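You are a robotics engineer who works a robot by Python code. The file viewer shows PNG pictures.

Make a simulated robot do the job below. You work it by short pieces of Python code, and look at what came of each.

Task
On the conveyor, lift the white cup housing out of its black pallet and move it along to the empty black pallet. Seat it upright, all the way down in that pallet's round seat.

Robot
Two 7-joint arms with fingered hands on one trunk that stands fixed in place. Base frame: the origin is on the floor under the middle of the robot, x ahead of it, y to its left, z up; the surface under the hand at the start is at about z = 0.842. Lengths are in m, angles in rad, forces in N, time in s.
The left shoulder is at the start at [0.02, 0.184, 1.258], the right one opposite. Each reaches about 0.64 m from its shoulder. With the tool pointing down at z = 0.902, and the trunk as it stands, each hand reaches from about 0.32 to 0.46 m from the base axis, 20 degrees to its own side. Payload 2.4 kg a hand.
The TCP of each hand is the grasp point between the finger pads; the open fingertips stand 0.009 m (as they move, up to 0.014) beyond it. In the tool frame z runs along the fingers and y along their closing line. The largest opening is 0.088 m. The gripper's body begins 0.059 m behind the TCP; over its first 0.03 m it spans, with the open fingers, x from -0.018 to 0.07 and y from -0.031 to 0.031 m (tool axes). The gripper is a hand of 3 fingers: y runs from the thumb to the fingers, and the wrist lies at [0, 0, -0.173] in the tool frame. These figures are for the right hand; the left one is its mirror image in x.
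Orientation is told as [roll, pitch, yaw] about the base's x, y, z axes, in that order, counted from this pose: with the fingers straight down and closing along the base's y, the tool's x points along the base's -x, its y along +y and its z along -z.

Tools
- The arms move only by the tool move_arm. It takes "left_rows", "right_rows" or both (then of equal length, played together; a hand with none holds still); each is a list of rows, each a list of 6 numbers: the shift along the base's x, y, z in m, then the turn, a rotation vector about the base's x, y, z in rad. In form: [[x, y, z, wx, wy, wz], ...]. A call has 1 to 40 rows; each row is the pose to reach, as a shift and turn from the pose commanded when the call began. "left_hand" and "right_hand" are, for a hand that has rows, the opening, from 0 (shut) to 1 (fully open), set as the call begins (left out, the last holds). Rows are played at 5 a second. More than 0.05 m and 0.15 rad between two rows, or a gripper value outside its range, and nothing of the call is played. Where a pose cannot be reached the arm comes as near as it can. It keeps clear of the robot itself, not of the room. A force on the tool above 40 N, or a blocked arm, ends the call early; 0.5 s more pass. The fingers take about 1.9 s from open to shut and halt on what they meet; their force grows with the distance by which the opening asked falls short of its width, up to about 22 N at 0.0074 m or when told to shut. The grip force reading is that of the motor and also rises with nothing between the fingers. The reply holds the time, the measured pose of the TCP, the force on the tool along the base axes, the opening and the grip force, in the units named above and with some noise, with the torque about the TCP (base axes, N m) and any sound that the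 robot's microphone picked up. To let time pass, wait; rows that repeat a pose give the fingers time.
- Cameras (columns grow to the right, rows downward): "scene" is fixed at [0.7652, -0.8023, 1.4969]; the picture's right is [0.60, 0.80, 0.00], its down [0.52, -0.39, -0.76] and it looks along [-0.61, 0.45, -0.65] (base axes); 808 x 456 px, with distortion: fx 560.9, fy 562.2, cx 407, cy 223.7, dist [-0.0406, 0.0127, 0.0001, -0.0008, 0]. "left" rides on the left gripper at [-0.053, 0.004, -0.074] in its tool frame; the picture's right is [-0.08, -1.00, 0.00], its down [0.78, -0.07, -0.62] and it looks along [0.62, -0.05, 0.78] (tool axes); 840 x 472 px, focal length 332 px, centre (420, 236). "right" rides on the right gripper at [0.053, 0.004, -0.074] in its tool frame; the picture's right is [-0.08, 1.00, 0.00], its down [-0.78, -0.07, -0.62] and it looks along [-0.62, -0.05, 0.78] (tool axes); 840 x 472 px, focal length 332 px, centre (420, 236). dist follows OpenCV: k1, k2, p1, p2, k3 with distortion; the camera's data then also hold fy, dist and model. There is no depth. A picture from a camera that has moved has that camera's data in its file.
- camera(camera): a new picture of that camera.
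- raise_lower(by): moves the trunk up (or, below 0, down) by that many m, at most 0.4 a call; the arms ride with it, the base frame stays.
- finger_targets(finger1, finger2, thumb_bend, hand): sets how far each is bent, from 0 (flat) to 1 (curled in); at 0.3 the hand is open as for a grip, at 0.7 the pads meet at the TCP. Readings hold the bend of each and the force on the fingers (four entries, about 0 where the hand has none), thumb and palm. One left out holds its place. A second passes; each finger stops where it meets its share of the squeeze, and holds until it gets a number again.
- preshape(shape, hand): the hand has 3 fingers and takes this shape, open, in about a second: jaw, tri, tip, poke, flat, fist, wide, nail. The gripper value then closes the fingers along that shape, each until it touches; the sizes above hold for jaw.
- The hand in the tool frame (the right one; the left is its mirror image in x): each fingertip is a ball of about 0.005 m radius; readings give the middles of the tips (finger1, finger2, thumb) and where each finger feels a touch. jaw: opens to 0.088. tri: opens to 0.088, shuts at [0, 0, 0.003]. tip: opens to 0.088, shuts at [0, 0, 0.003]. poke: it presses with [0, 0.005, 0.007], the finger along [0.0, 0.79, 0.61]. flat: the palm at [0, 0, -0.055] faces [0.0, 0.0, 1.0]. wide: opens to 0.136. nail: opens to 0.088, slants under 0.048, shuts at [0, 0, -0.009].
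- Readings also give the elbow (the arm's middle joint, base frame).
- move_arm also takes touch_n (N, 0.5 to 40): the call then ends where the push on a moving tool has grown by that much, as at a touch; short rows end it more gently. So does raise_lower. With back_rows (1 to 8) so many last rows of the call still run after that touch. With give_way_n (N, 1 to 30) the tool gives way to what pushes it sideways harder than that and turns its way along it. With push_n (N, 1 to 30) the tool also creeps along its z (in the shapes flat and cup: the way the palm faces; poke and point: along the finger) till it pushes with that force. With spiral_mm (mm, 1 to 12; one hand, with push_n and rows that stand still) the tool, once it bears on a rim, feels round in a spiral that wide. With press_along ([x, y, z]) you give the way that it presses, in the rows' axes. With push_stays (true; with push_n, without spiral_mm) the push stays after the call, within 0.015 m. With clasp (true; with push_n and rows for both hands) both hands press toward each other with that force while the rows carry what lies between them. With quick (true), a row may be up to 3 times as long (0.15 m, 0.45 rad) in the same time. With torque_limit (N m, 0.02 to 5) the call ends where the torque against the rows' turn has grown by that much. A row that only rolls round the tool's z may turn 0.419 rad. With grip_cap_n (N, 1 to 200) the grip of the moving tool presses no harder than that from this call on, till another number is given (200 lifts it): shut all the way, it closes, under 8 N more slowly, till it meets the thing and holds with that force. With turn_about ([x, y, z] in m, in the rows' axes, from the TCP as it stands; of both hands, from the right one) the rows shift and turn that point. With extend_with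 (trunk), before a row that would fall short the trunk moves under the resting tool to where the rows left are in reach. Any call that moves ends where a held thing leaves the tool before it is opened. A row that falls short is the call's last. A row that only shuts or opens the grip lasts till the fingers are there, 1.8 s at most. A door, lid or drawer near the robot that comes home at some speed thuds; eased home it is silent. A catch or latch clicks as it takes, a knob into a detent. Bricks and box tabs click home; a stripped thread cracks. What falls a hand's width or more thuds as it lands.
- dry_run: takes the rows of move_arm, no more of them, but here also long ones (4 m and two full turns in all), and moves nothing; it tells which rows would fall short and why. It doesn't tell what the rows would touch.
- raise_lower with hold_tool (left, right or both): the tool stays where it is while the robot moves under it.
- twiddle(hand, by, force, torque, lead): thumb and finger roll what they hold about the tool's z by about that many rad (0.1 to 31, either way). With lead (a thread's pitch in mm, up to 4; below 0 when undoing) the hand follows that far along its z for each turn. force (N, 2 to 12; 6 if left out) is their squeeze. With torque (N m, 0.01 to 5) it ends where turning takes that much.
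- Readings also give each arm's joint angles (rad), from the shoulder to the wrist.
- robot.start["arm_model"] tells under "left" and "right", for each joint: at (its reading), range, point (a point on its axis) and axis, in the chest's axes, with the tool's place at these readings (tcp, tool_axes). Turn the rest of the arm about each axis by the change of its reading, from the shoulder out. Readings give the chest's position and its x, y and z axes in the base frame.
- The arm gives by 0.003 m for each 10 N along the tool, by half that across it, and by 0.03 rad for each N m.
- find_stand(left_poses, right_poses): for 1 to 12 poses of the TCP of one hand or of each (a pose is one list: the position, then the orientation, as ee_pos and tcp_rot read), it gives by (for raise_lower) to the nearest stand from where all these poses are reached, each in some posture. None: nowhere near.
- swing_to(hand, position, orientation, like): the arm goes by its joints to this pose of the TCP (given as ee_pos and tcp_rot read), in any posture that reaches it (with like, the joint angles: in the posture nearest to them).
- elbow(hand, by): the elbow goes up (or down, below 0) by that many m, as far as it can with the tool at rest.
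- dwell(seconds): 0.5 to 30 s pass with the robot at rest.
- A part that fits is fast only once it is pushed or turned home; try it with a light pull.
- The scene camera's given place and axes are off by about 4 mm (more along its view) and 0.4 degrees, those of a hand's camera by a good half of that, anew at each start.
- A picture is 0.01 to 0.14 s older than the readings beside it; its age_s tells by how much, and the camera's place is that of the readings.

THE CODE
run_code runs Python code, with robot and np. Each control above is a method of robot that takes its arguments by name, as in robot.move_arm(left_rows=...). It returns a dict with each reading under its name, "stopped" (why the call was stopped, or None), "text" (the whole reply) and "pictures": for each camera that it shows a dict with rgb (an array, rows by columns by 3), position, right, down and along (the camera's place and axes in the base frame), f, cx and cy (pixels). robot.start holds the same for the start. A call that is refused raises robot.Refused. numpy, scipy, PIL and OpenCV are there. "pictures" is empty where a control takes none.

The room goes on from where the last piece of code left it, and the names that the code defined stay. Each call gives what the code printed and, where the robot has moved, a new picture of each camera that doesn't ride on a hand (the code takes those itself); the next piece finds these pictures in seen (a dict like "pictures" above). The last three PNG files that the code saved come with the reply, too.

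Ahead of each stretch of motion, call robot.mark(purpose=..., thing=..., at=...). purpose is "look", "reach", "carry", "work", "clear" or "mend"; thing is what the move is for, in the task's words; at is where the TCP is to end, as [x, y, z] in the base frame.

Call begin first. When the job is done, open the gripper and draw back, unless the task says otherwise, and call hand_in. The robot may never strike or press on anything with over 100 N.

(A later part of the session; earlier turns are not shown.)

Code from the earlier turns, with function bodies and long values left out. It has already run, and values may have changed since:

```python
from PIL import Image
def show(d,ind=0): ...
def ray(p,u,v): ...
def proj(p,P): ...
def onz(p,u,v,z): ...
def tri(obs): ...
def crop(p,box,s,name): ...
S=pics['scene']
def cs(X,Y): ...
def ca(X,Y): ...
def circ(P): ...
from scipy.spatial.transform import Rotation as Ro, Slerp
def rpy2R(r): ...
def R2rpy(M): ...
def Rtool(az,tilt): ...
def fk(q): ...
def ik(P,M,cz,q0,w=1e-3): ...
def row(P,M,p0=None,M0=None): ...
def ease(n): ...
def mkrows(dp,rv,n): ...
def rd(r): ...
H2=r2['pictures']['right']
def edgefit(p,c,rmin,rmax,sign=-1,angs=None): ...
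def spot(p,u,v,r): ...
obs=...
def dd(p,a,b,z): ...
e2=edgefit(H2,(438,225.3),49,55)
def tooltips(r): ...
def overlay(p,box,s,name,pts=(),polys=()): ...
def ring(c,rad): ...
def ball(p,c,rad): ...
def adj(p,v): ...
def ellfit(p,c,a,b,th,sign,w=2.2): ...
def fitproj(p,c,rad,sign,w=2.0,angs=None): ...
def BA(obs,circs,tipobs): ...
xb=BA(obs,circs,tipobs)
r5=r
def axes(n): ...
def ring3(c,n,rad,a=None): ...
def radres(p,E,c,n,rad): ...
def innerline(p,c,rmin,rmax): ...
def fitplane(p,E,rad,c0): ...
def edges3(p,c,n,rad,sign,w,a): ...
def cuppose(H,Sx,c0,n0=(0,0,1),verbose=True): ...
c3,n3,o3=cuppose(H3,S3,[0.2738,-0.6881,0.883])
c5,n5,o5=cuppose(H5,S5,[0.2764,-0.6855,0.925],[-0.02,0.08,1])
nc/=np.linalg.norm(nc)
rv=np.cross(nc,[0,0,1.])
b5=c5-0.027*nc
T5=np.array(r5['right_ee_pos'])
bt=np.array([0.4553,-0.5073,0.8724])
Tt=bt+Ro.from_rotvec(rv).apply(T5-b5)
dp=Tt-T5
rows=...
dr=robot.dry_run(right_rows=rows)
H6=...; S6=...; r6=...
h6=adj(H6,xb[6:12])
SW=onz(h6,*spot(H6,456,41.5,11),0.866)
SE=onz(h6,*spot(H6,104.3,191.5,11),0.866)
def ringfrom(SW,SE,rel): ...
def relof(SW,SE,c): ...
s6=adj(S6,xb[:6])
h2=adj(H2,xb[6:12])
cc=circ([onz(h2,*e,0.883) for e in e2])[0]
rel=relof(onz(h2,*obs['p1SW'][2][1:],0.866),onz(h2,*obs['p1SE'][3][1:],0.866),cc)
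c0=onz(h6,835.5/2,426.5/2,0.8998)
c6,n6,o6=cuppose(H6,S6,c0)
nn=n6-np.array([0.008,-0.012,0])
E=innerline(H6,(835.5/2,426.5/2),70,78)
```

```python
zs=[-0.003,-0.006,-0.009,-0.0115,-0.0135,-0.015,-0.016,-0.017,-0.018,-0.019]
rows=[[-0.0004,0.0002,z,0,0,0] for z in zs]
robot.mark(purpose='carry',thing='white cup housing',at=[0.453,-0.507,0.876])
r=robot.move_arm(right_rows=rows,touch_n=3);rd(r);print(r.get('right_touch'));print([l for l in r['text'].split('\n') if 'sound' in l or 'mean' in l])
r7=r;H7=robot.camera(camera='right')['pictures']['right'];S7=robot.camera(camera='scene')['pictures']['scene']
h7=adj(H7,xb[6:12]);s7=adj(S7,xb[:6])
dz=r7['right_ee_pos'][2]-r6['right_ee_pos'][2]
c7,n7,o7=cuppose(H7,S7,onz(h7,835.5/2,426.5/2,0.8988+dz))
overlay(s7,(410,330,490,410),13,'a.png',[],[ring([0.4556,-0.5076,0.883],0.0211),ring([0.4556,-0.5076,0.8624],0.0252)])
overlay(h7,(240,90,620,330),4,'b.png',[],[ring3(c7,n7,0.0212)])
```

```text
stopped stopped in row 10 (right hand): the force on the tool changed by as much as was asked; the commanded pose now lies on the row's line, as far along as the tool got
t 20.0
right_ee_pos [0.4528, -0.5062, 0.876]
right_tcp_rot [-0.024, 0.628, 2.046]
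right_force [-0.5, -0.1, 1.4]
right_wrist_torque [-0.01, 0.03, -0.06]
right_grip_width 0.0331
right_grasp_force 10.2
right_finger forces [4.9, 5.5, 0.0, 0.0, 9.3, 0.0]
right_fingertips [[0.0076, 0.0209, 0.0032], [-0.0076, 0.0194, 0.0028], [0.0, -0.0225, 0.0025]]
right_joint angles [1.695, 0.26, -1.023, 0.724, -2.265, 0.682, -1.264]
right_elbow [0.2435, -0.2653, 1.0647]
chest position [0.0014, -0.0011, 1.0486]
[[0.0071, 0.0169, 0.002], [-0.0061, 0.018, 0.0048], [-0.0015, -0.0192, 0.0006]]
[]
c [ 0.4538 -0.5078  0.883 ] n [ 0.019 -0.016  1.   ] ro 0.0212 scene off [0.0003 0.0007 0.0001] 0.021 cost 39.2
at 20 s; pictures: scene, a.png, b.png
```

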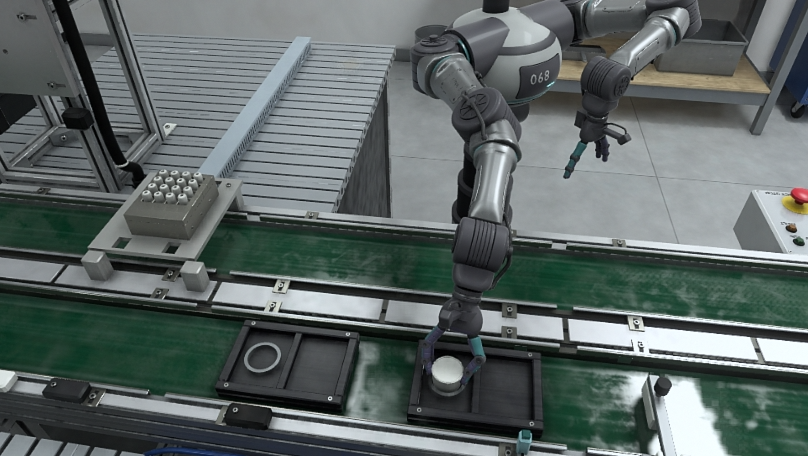

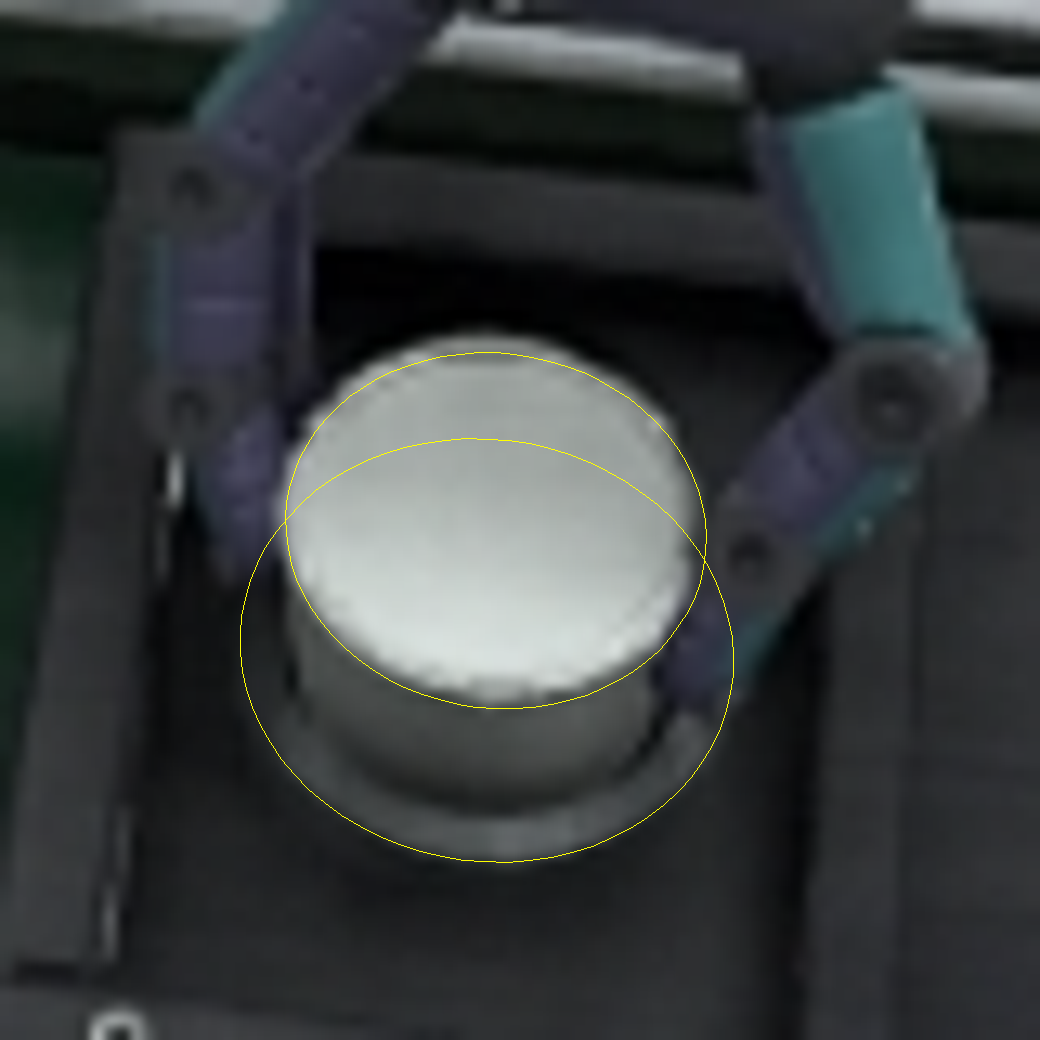

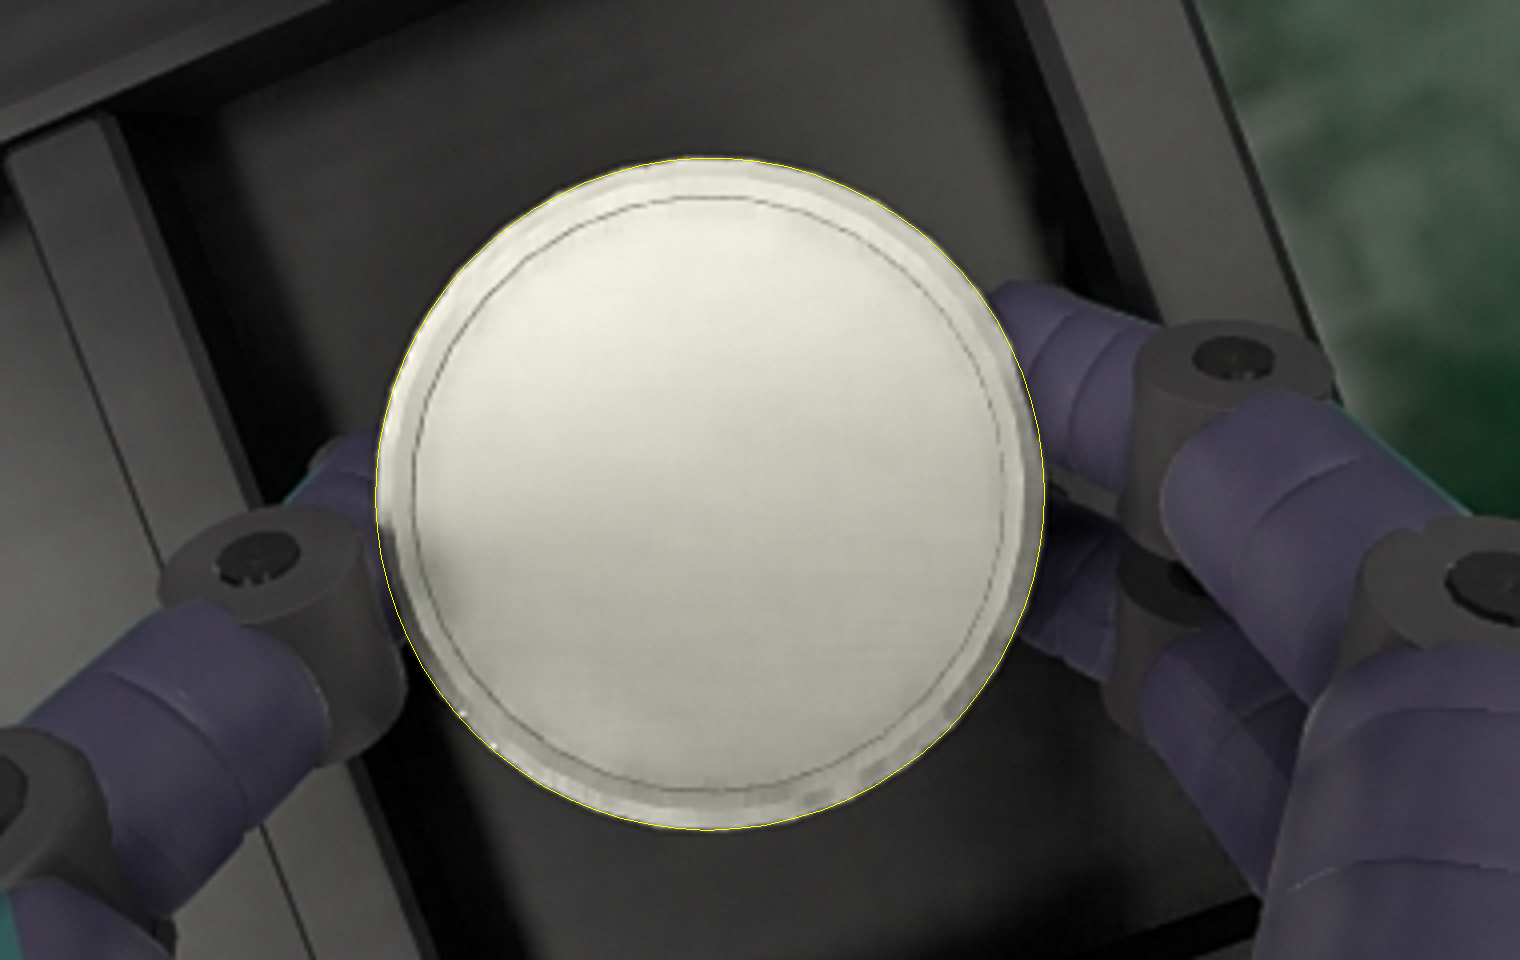

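```python
robot.mark(purpose='clear',thing='white cup housing',at=[0.43,-0.465,0.985])
rows=[[0,0,0,0,0,0]]*3+[[0,0,z,0,0,0] for z in (0.003,0.012,0.026,0.04)]
r=robot.move_arm(right_rows=rows,right_hand=0.6);rd(r)
H8=robot.camera(camera='right')['pictures']['right']
if r['stopped'] is None and r['right_grip_width']>0.048:
    r=robot.move_arm(right_rows=mkrows([-0.023,0.042,0.07],[0,0,0],6),right_hand=1.0);rd(r)
H9=robot.camera(camera='right')['pictures']['right'];S9=robot.camera(camera='scene')['pictures']['scene']
h8=adj(H8,xb[6:12]);h9=adj(H9,xb[6:12]);s9=adj(S9,xb[:6])
overlay(s9,(410,330,490,410),13,'a.png',[],[ring([0.4556,-0.5076,0.883],0.0211),ring([0.4556,-0.5076,0.8624],0.0252)])
crop(H8,(300,100,560,340),4,'b.png')
Image.fromarray(H9['rgb']).resize((1680,944),Image.BICUBIC).save('h9.png')
```

```text
stopped None
t 22.8
right_ee_pos [0.4516, -0.5068, 0.9166]
right_tcp_rot [-0.026, 0.628, 2.045]
right_force [0.5, -0.5, 0.5]
right_wrist_torque [0.02, 0.0, -0.02]
right_grip_width 0.0507
right_grasp_force 0.1
right_finger forces [0.0, 0.0, 0.0, 0.1, 0.0, 0.0]
right_fingertips [[0.0073, 0.0324, 0.004], [-0.008, 0.031, 0.0028], [0.0002, -0.0319, 0.0016]]
right_joint angles [1.792, 0.239, -1.065, 0.75, -2.285, 0.757, -1.283]
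right_elbow [0.2436, -0.2628, 1.0882]
chest position [0.0015, -0.001, 1.0486]
stopped None
t 24.4
right_ee_pos [0.4286, -0.4652, 0.9868]
right_tcp_rot [-0.025, 0.626, 2.045]
right_force [-0.5, -1.2, 0.5]
right_wrist_torque [-0.01, -0.01, -0.02]
right_grip_width 0.0879
right_grasp_force 0.0
right_finger forces [0.0, 0.0, 0.1, 0.0, 0.0, 0.0]
right_fingertips [[0.0085, 0.0487, 0.0039], [-0.0084, 0.0485, 0.0035], [-0.0005, -0.0503, 0.0027]]
right_joint angles [2.061, -0.003, -1.093, 1.154, -2.292, 0.766, -1.415]
right_elbow [0.2358, -0.2068, 1.1501]
chest position [0.0015, -0.0011, 1.0486]
at 24 s; pictures: scene, a.png, b.png, h9.png
```

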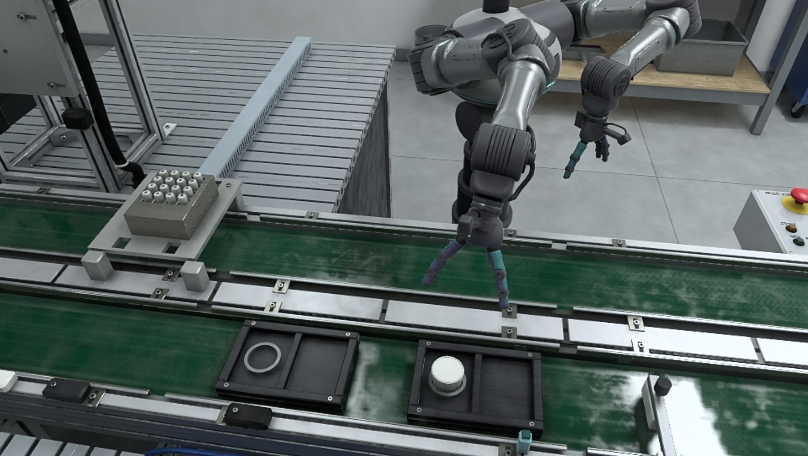

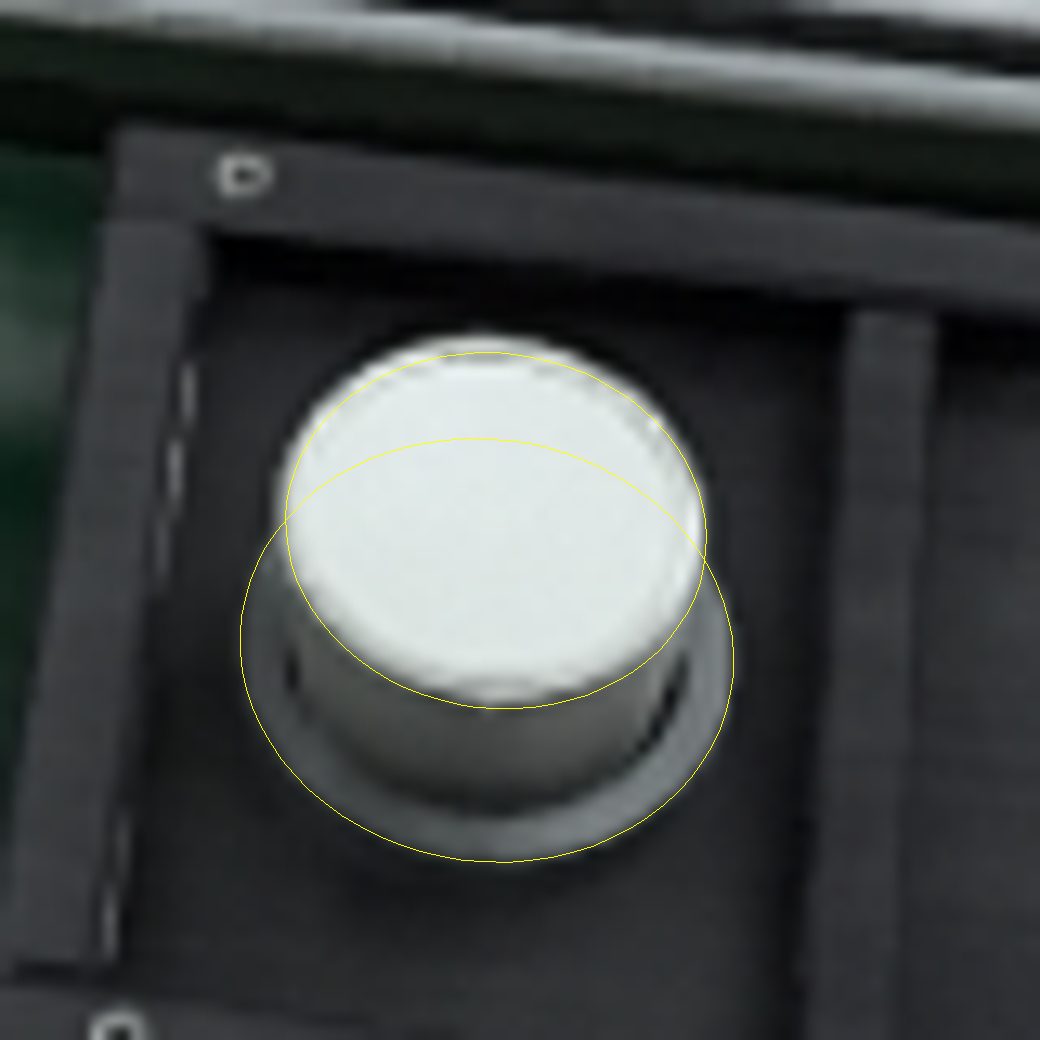

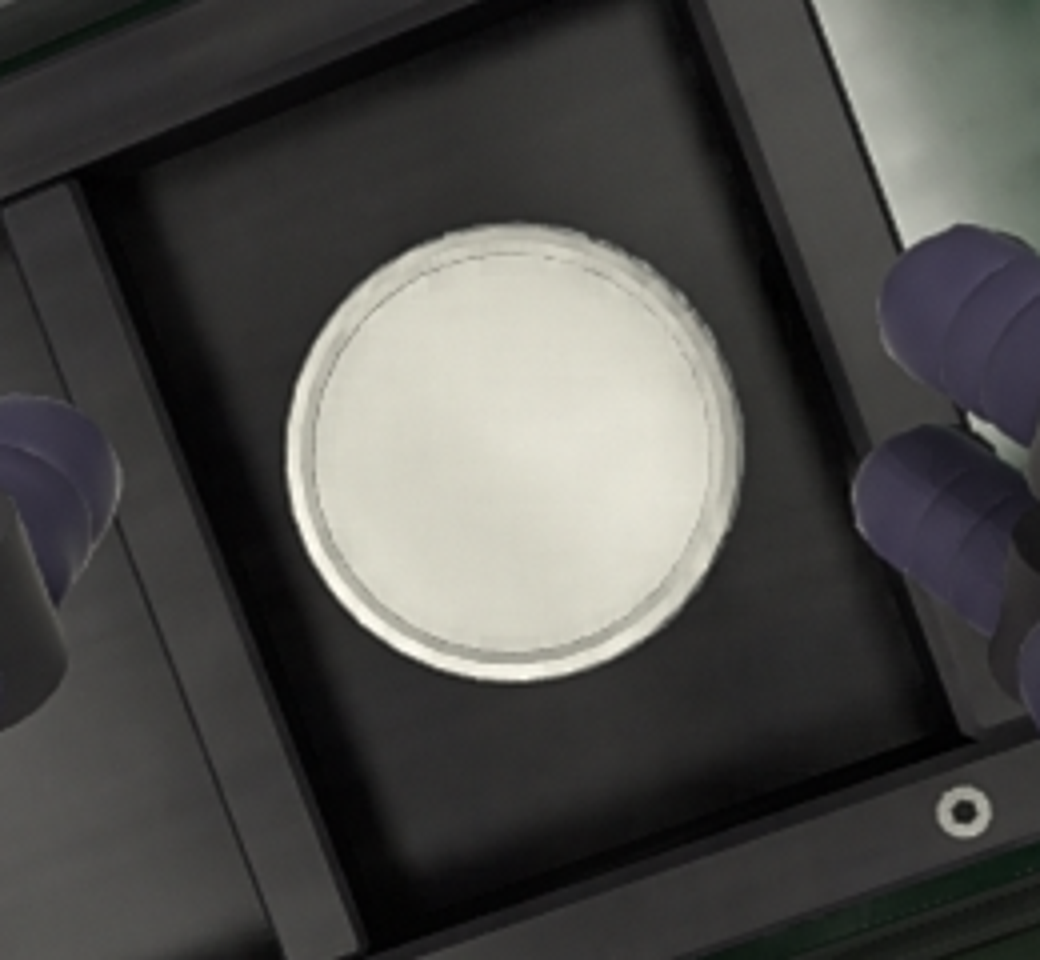

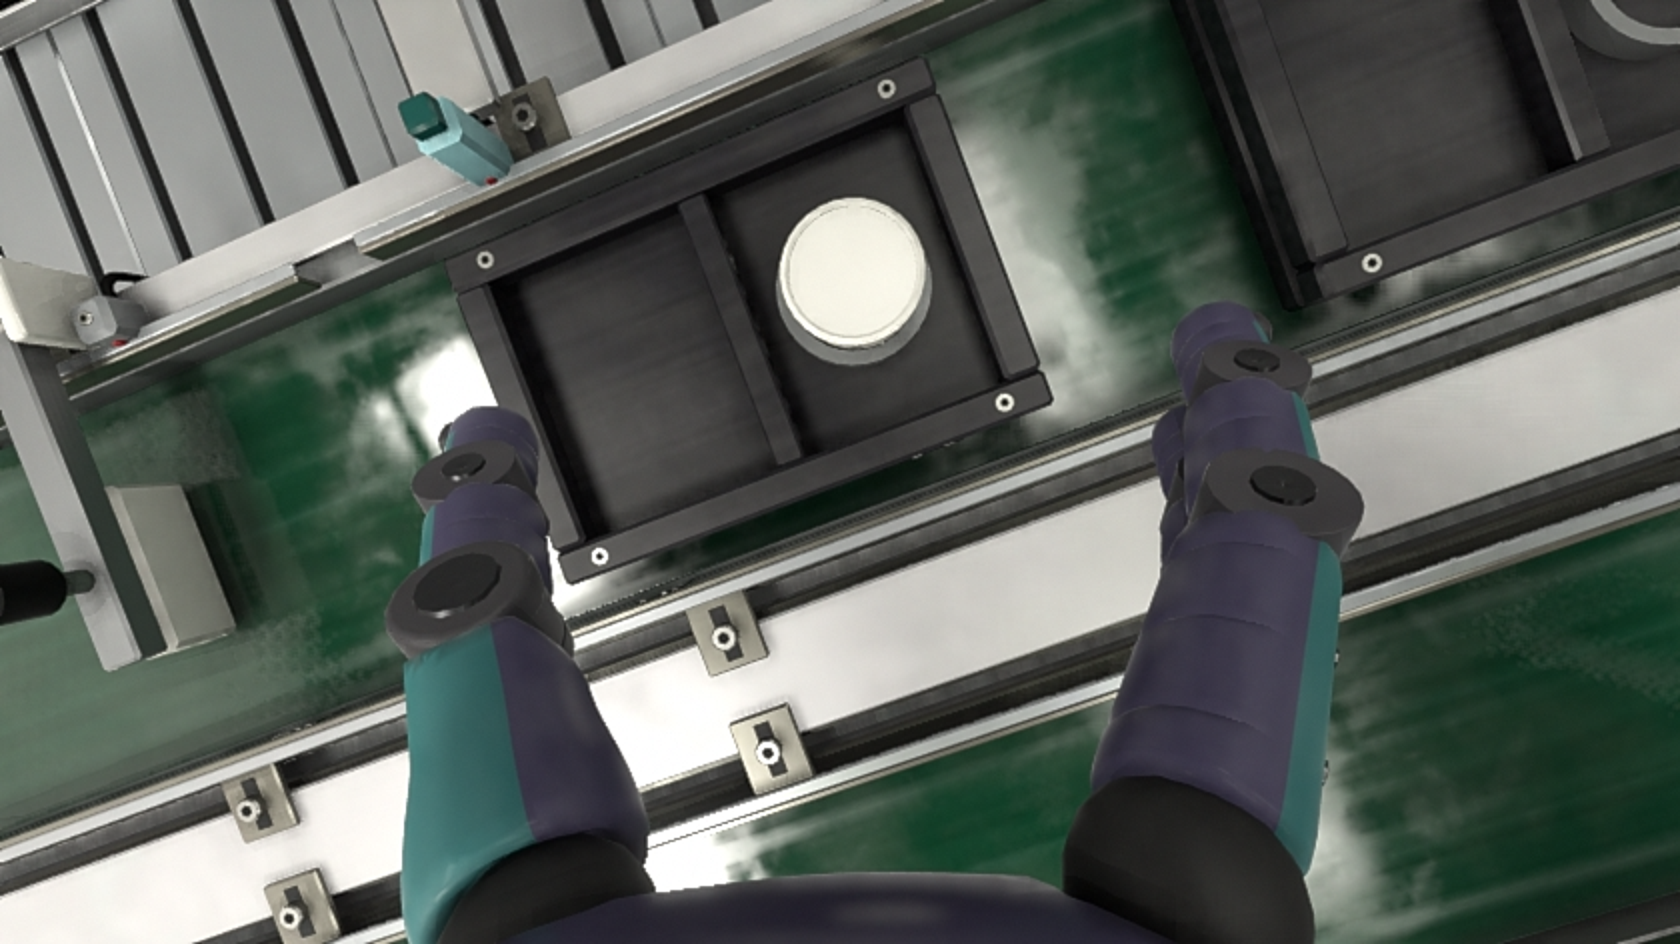

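```python
c8,n8,o8=cuppose(H8,S9,onz(h8,300+513/4,100+453/4,0.883))
print('before',c3.round(4),n3.round(3))
for k in ['p1NW','p1NE','p1SE','p1SW','p2NE','p2SE','p2NW','p2SW']:
    a=np.array(obs[k][0][1:]);print(k,(np.array(spot(S9,*a,4))-a).round(2))
```

```text
c [ 0.4526 -0.5089  0.8832] n [ 0.031 -0.009  0.999] ro 0.0212 scene off [0.0013 0.0014 0.    ] 0.0211 cost 100.9
before [ 0.2739 -0.6881  0.8829] [ 0.012 -0.014  1.   ]
p1NW [-0.01 -0.  ]
p1NE [ 0.38 -0.  ]
p1SE [ 0.   -0.01]
p1SW [0.01 0.  ]
p2NE [0.06 0.01]
p2SE [ 0.02 -0.04]
p2NW [-0.13 -0.07]
p2SW [0.01 0.03]
at 24 s; pictures: none, as the robot has not moved
```

Request:
hand_in()

```text
Handed in.
```

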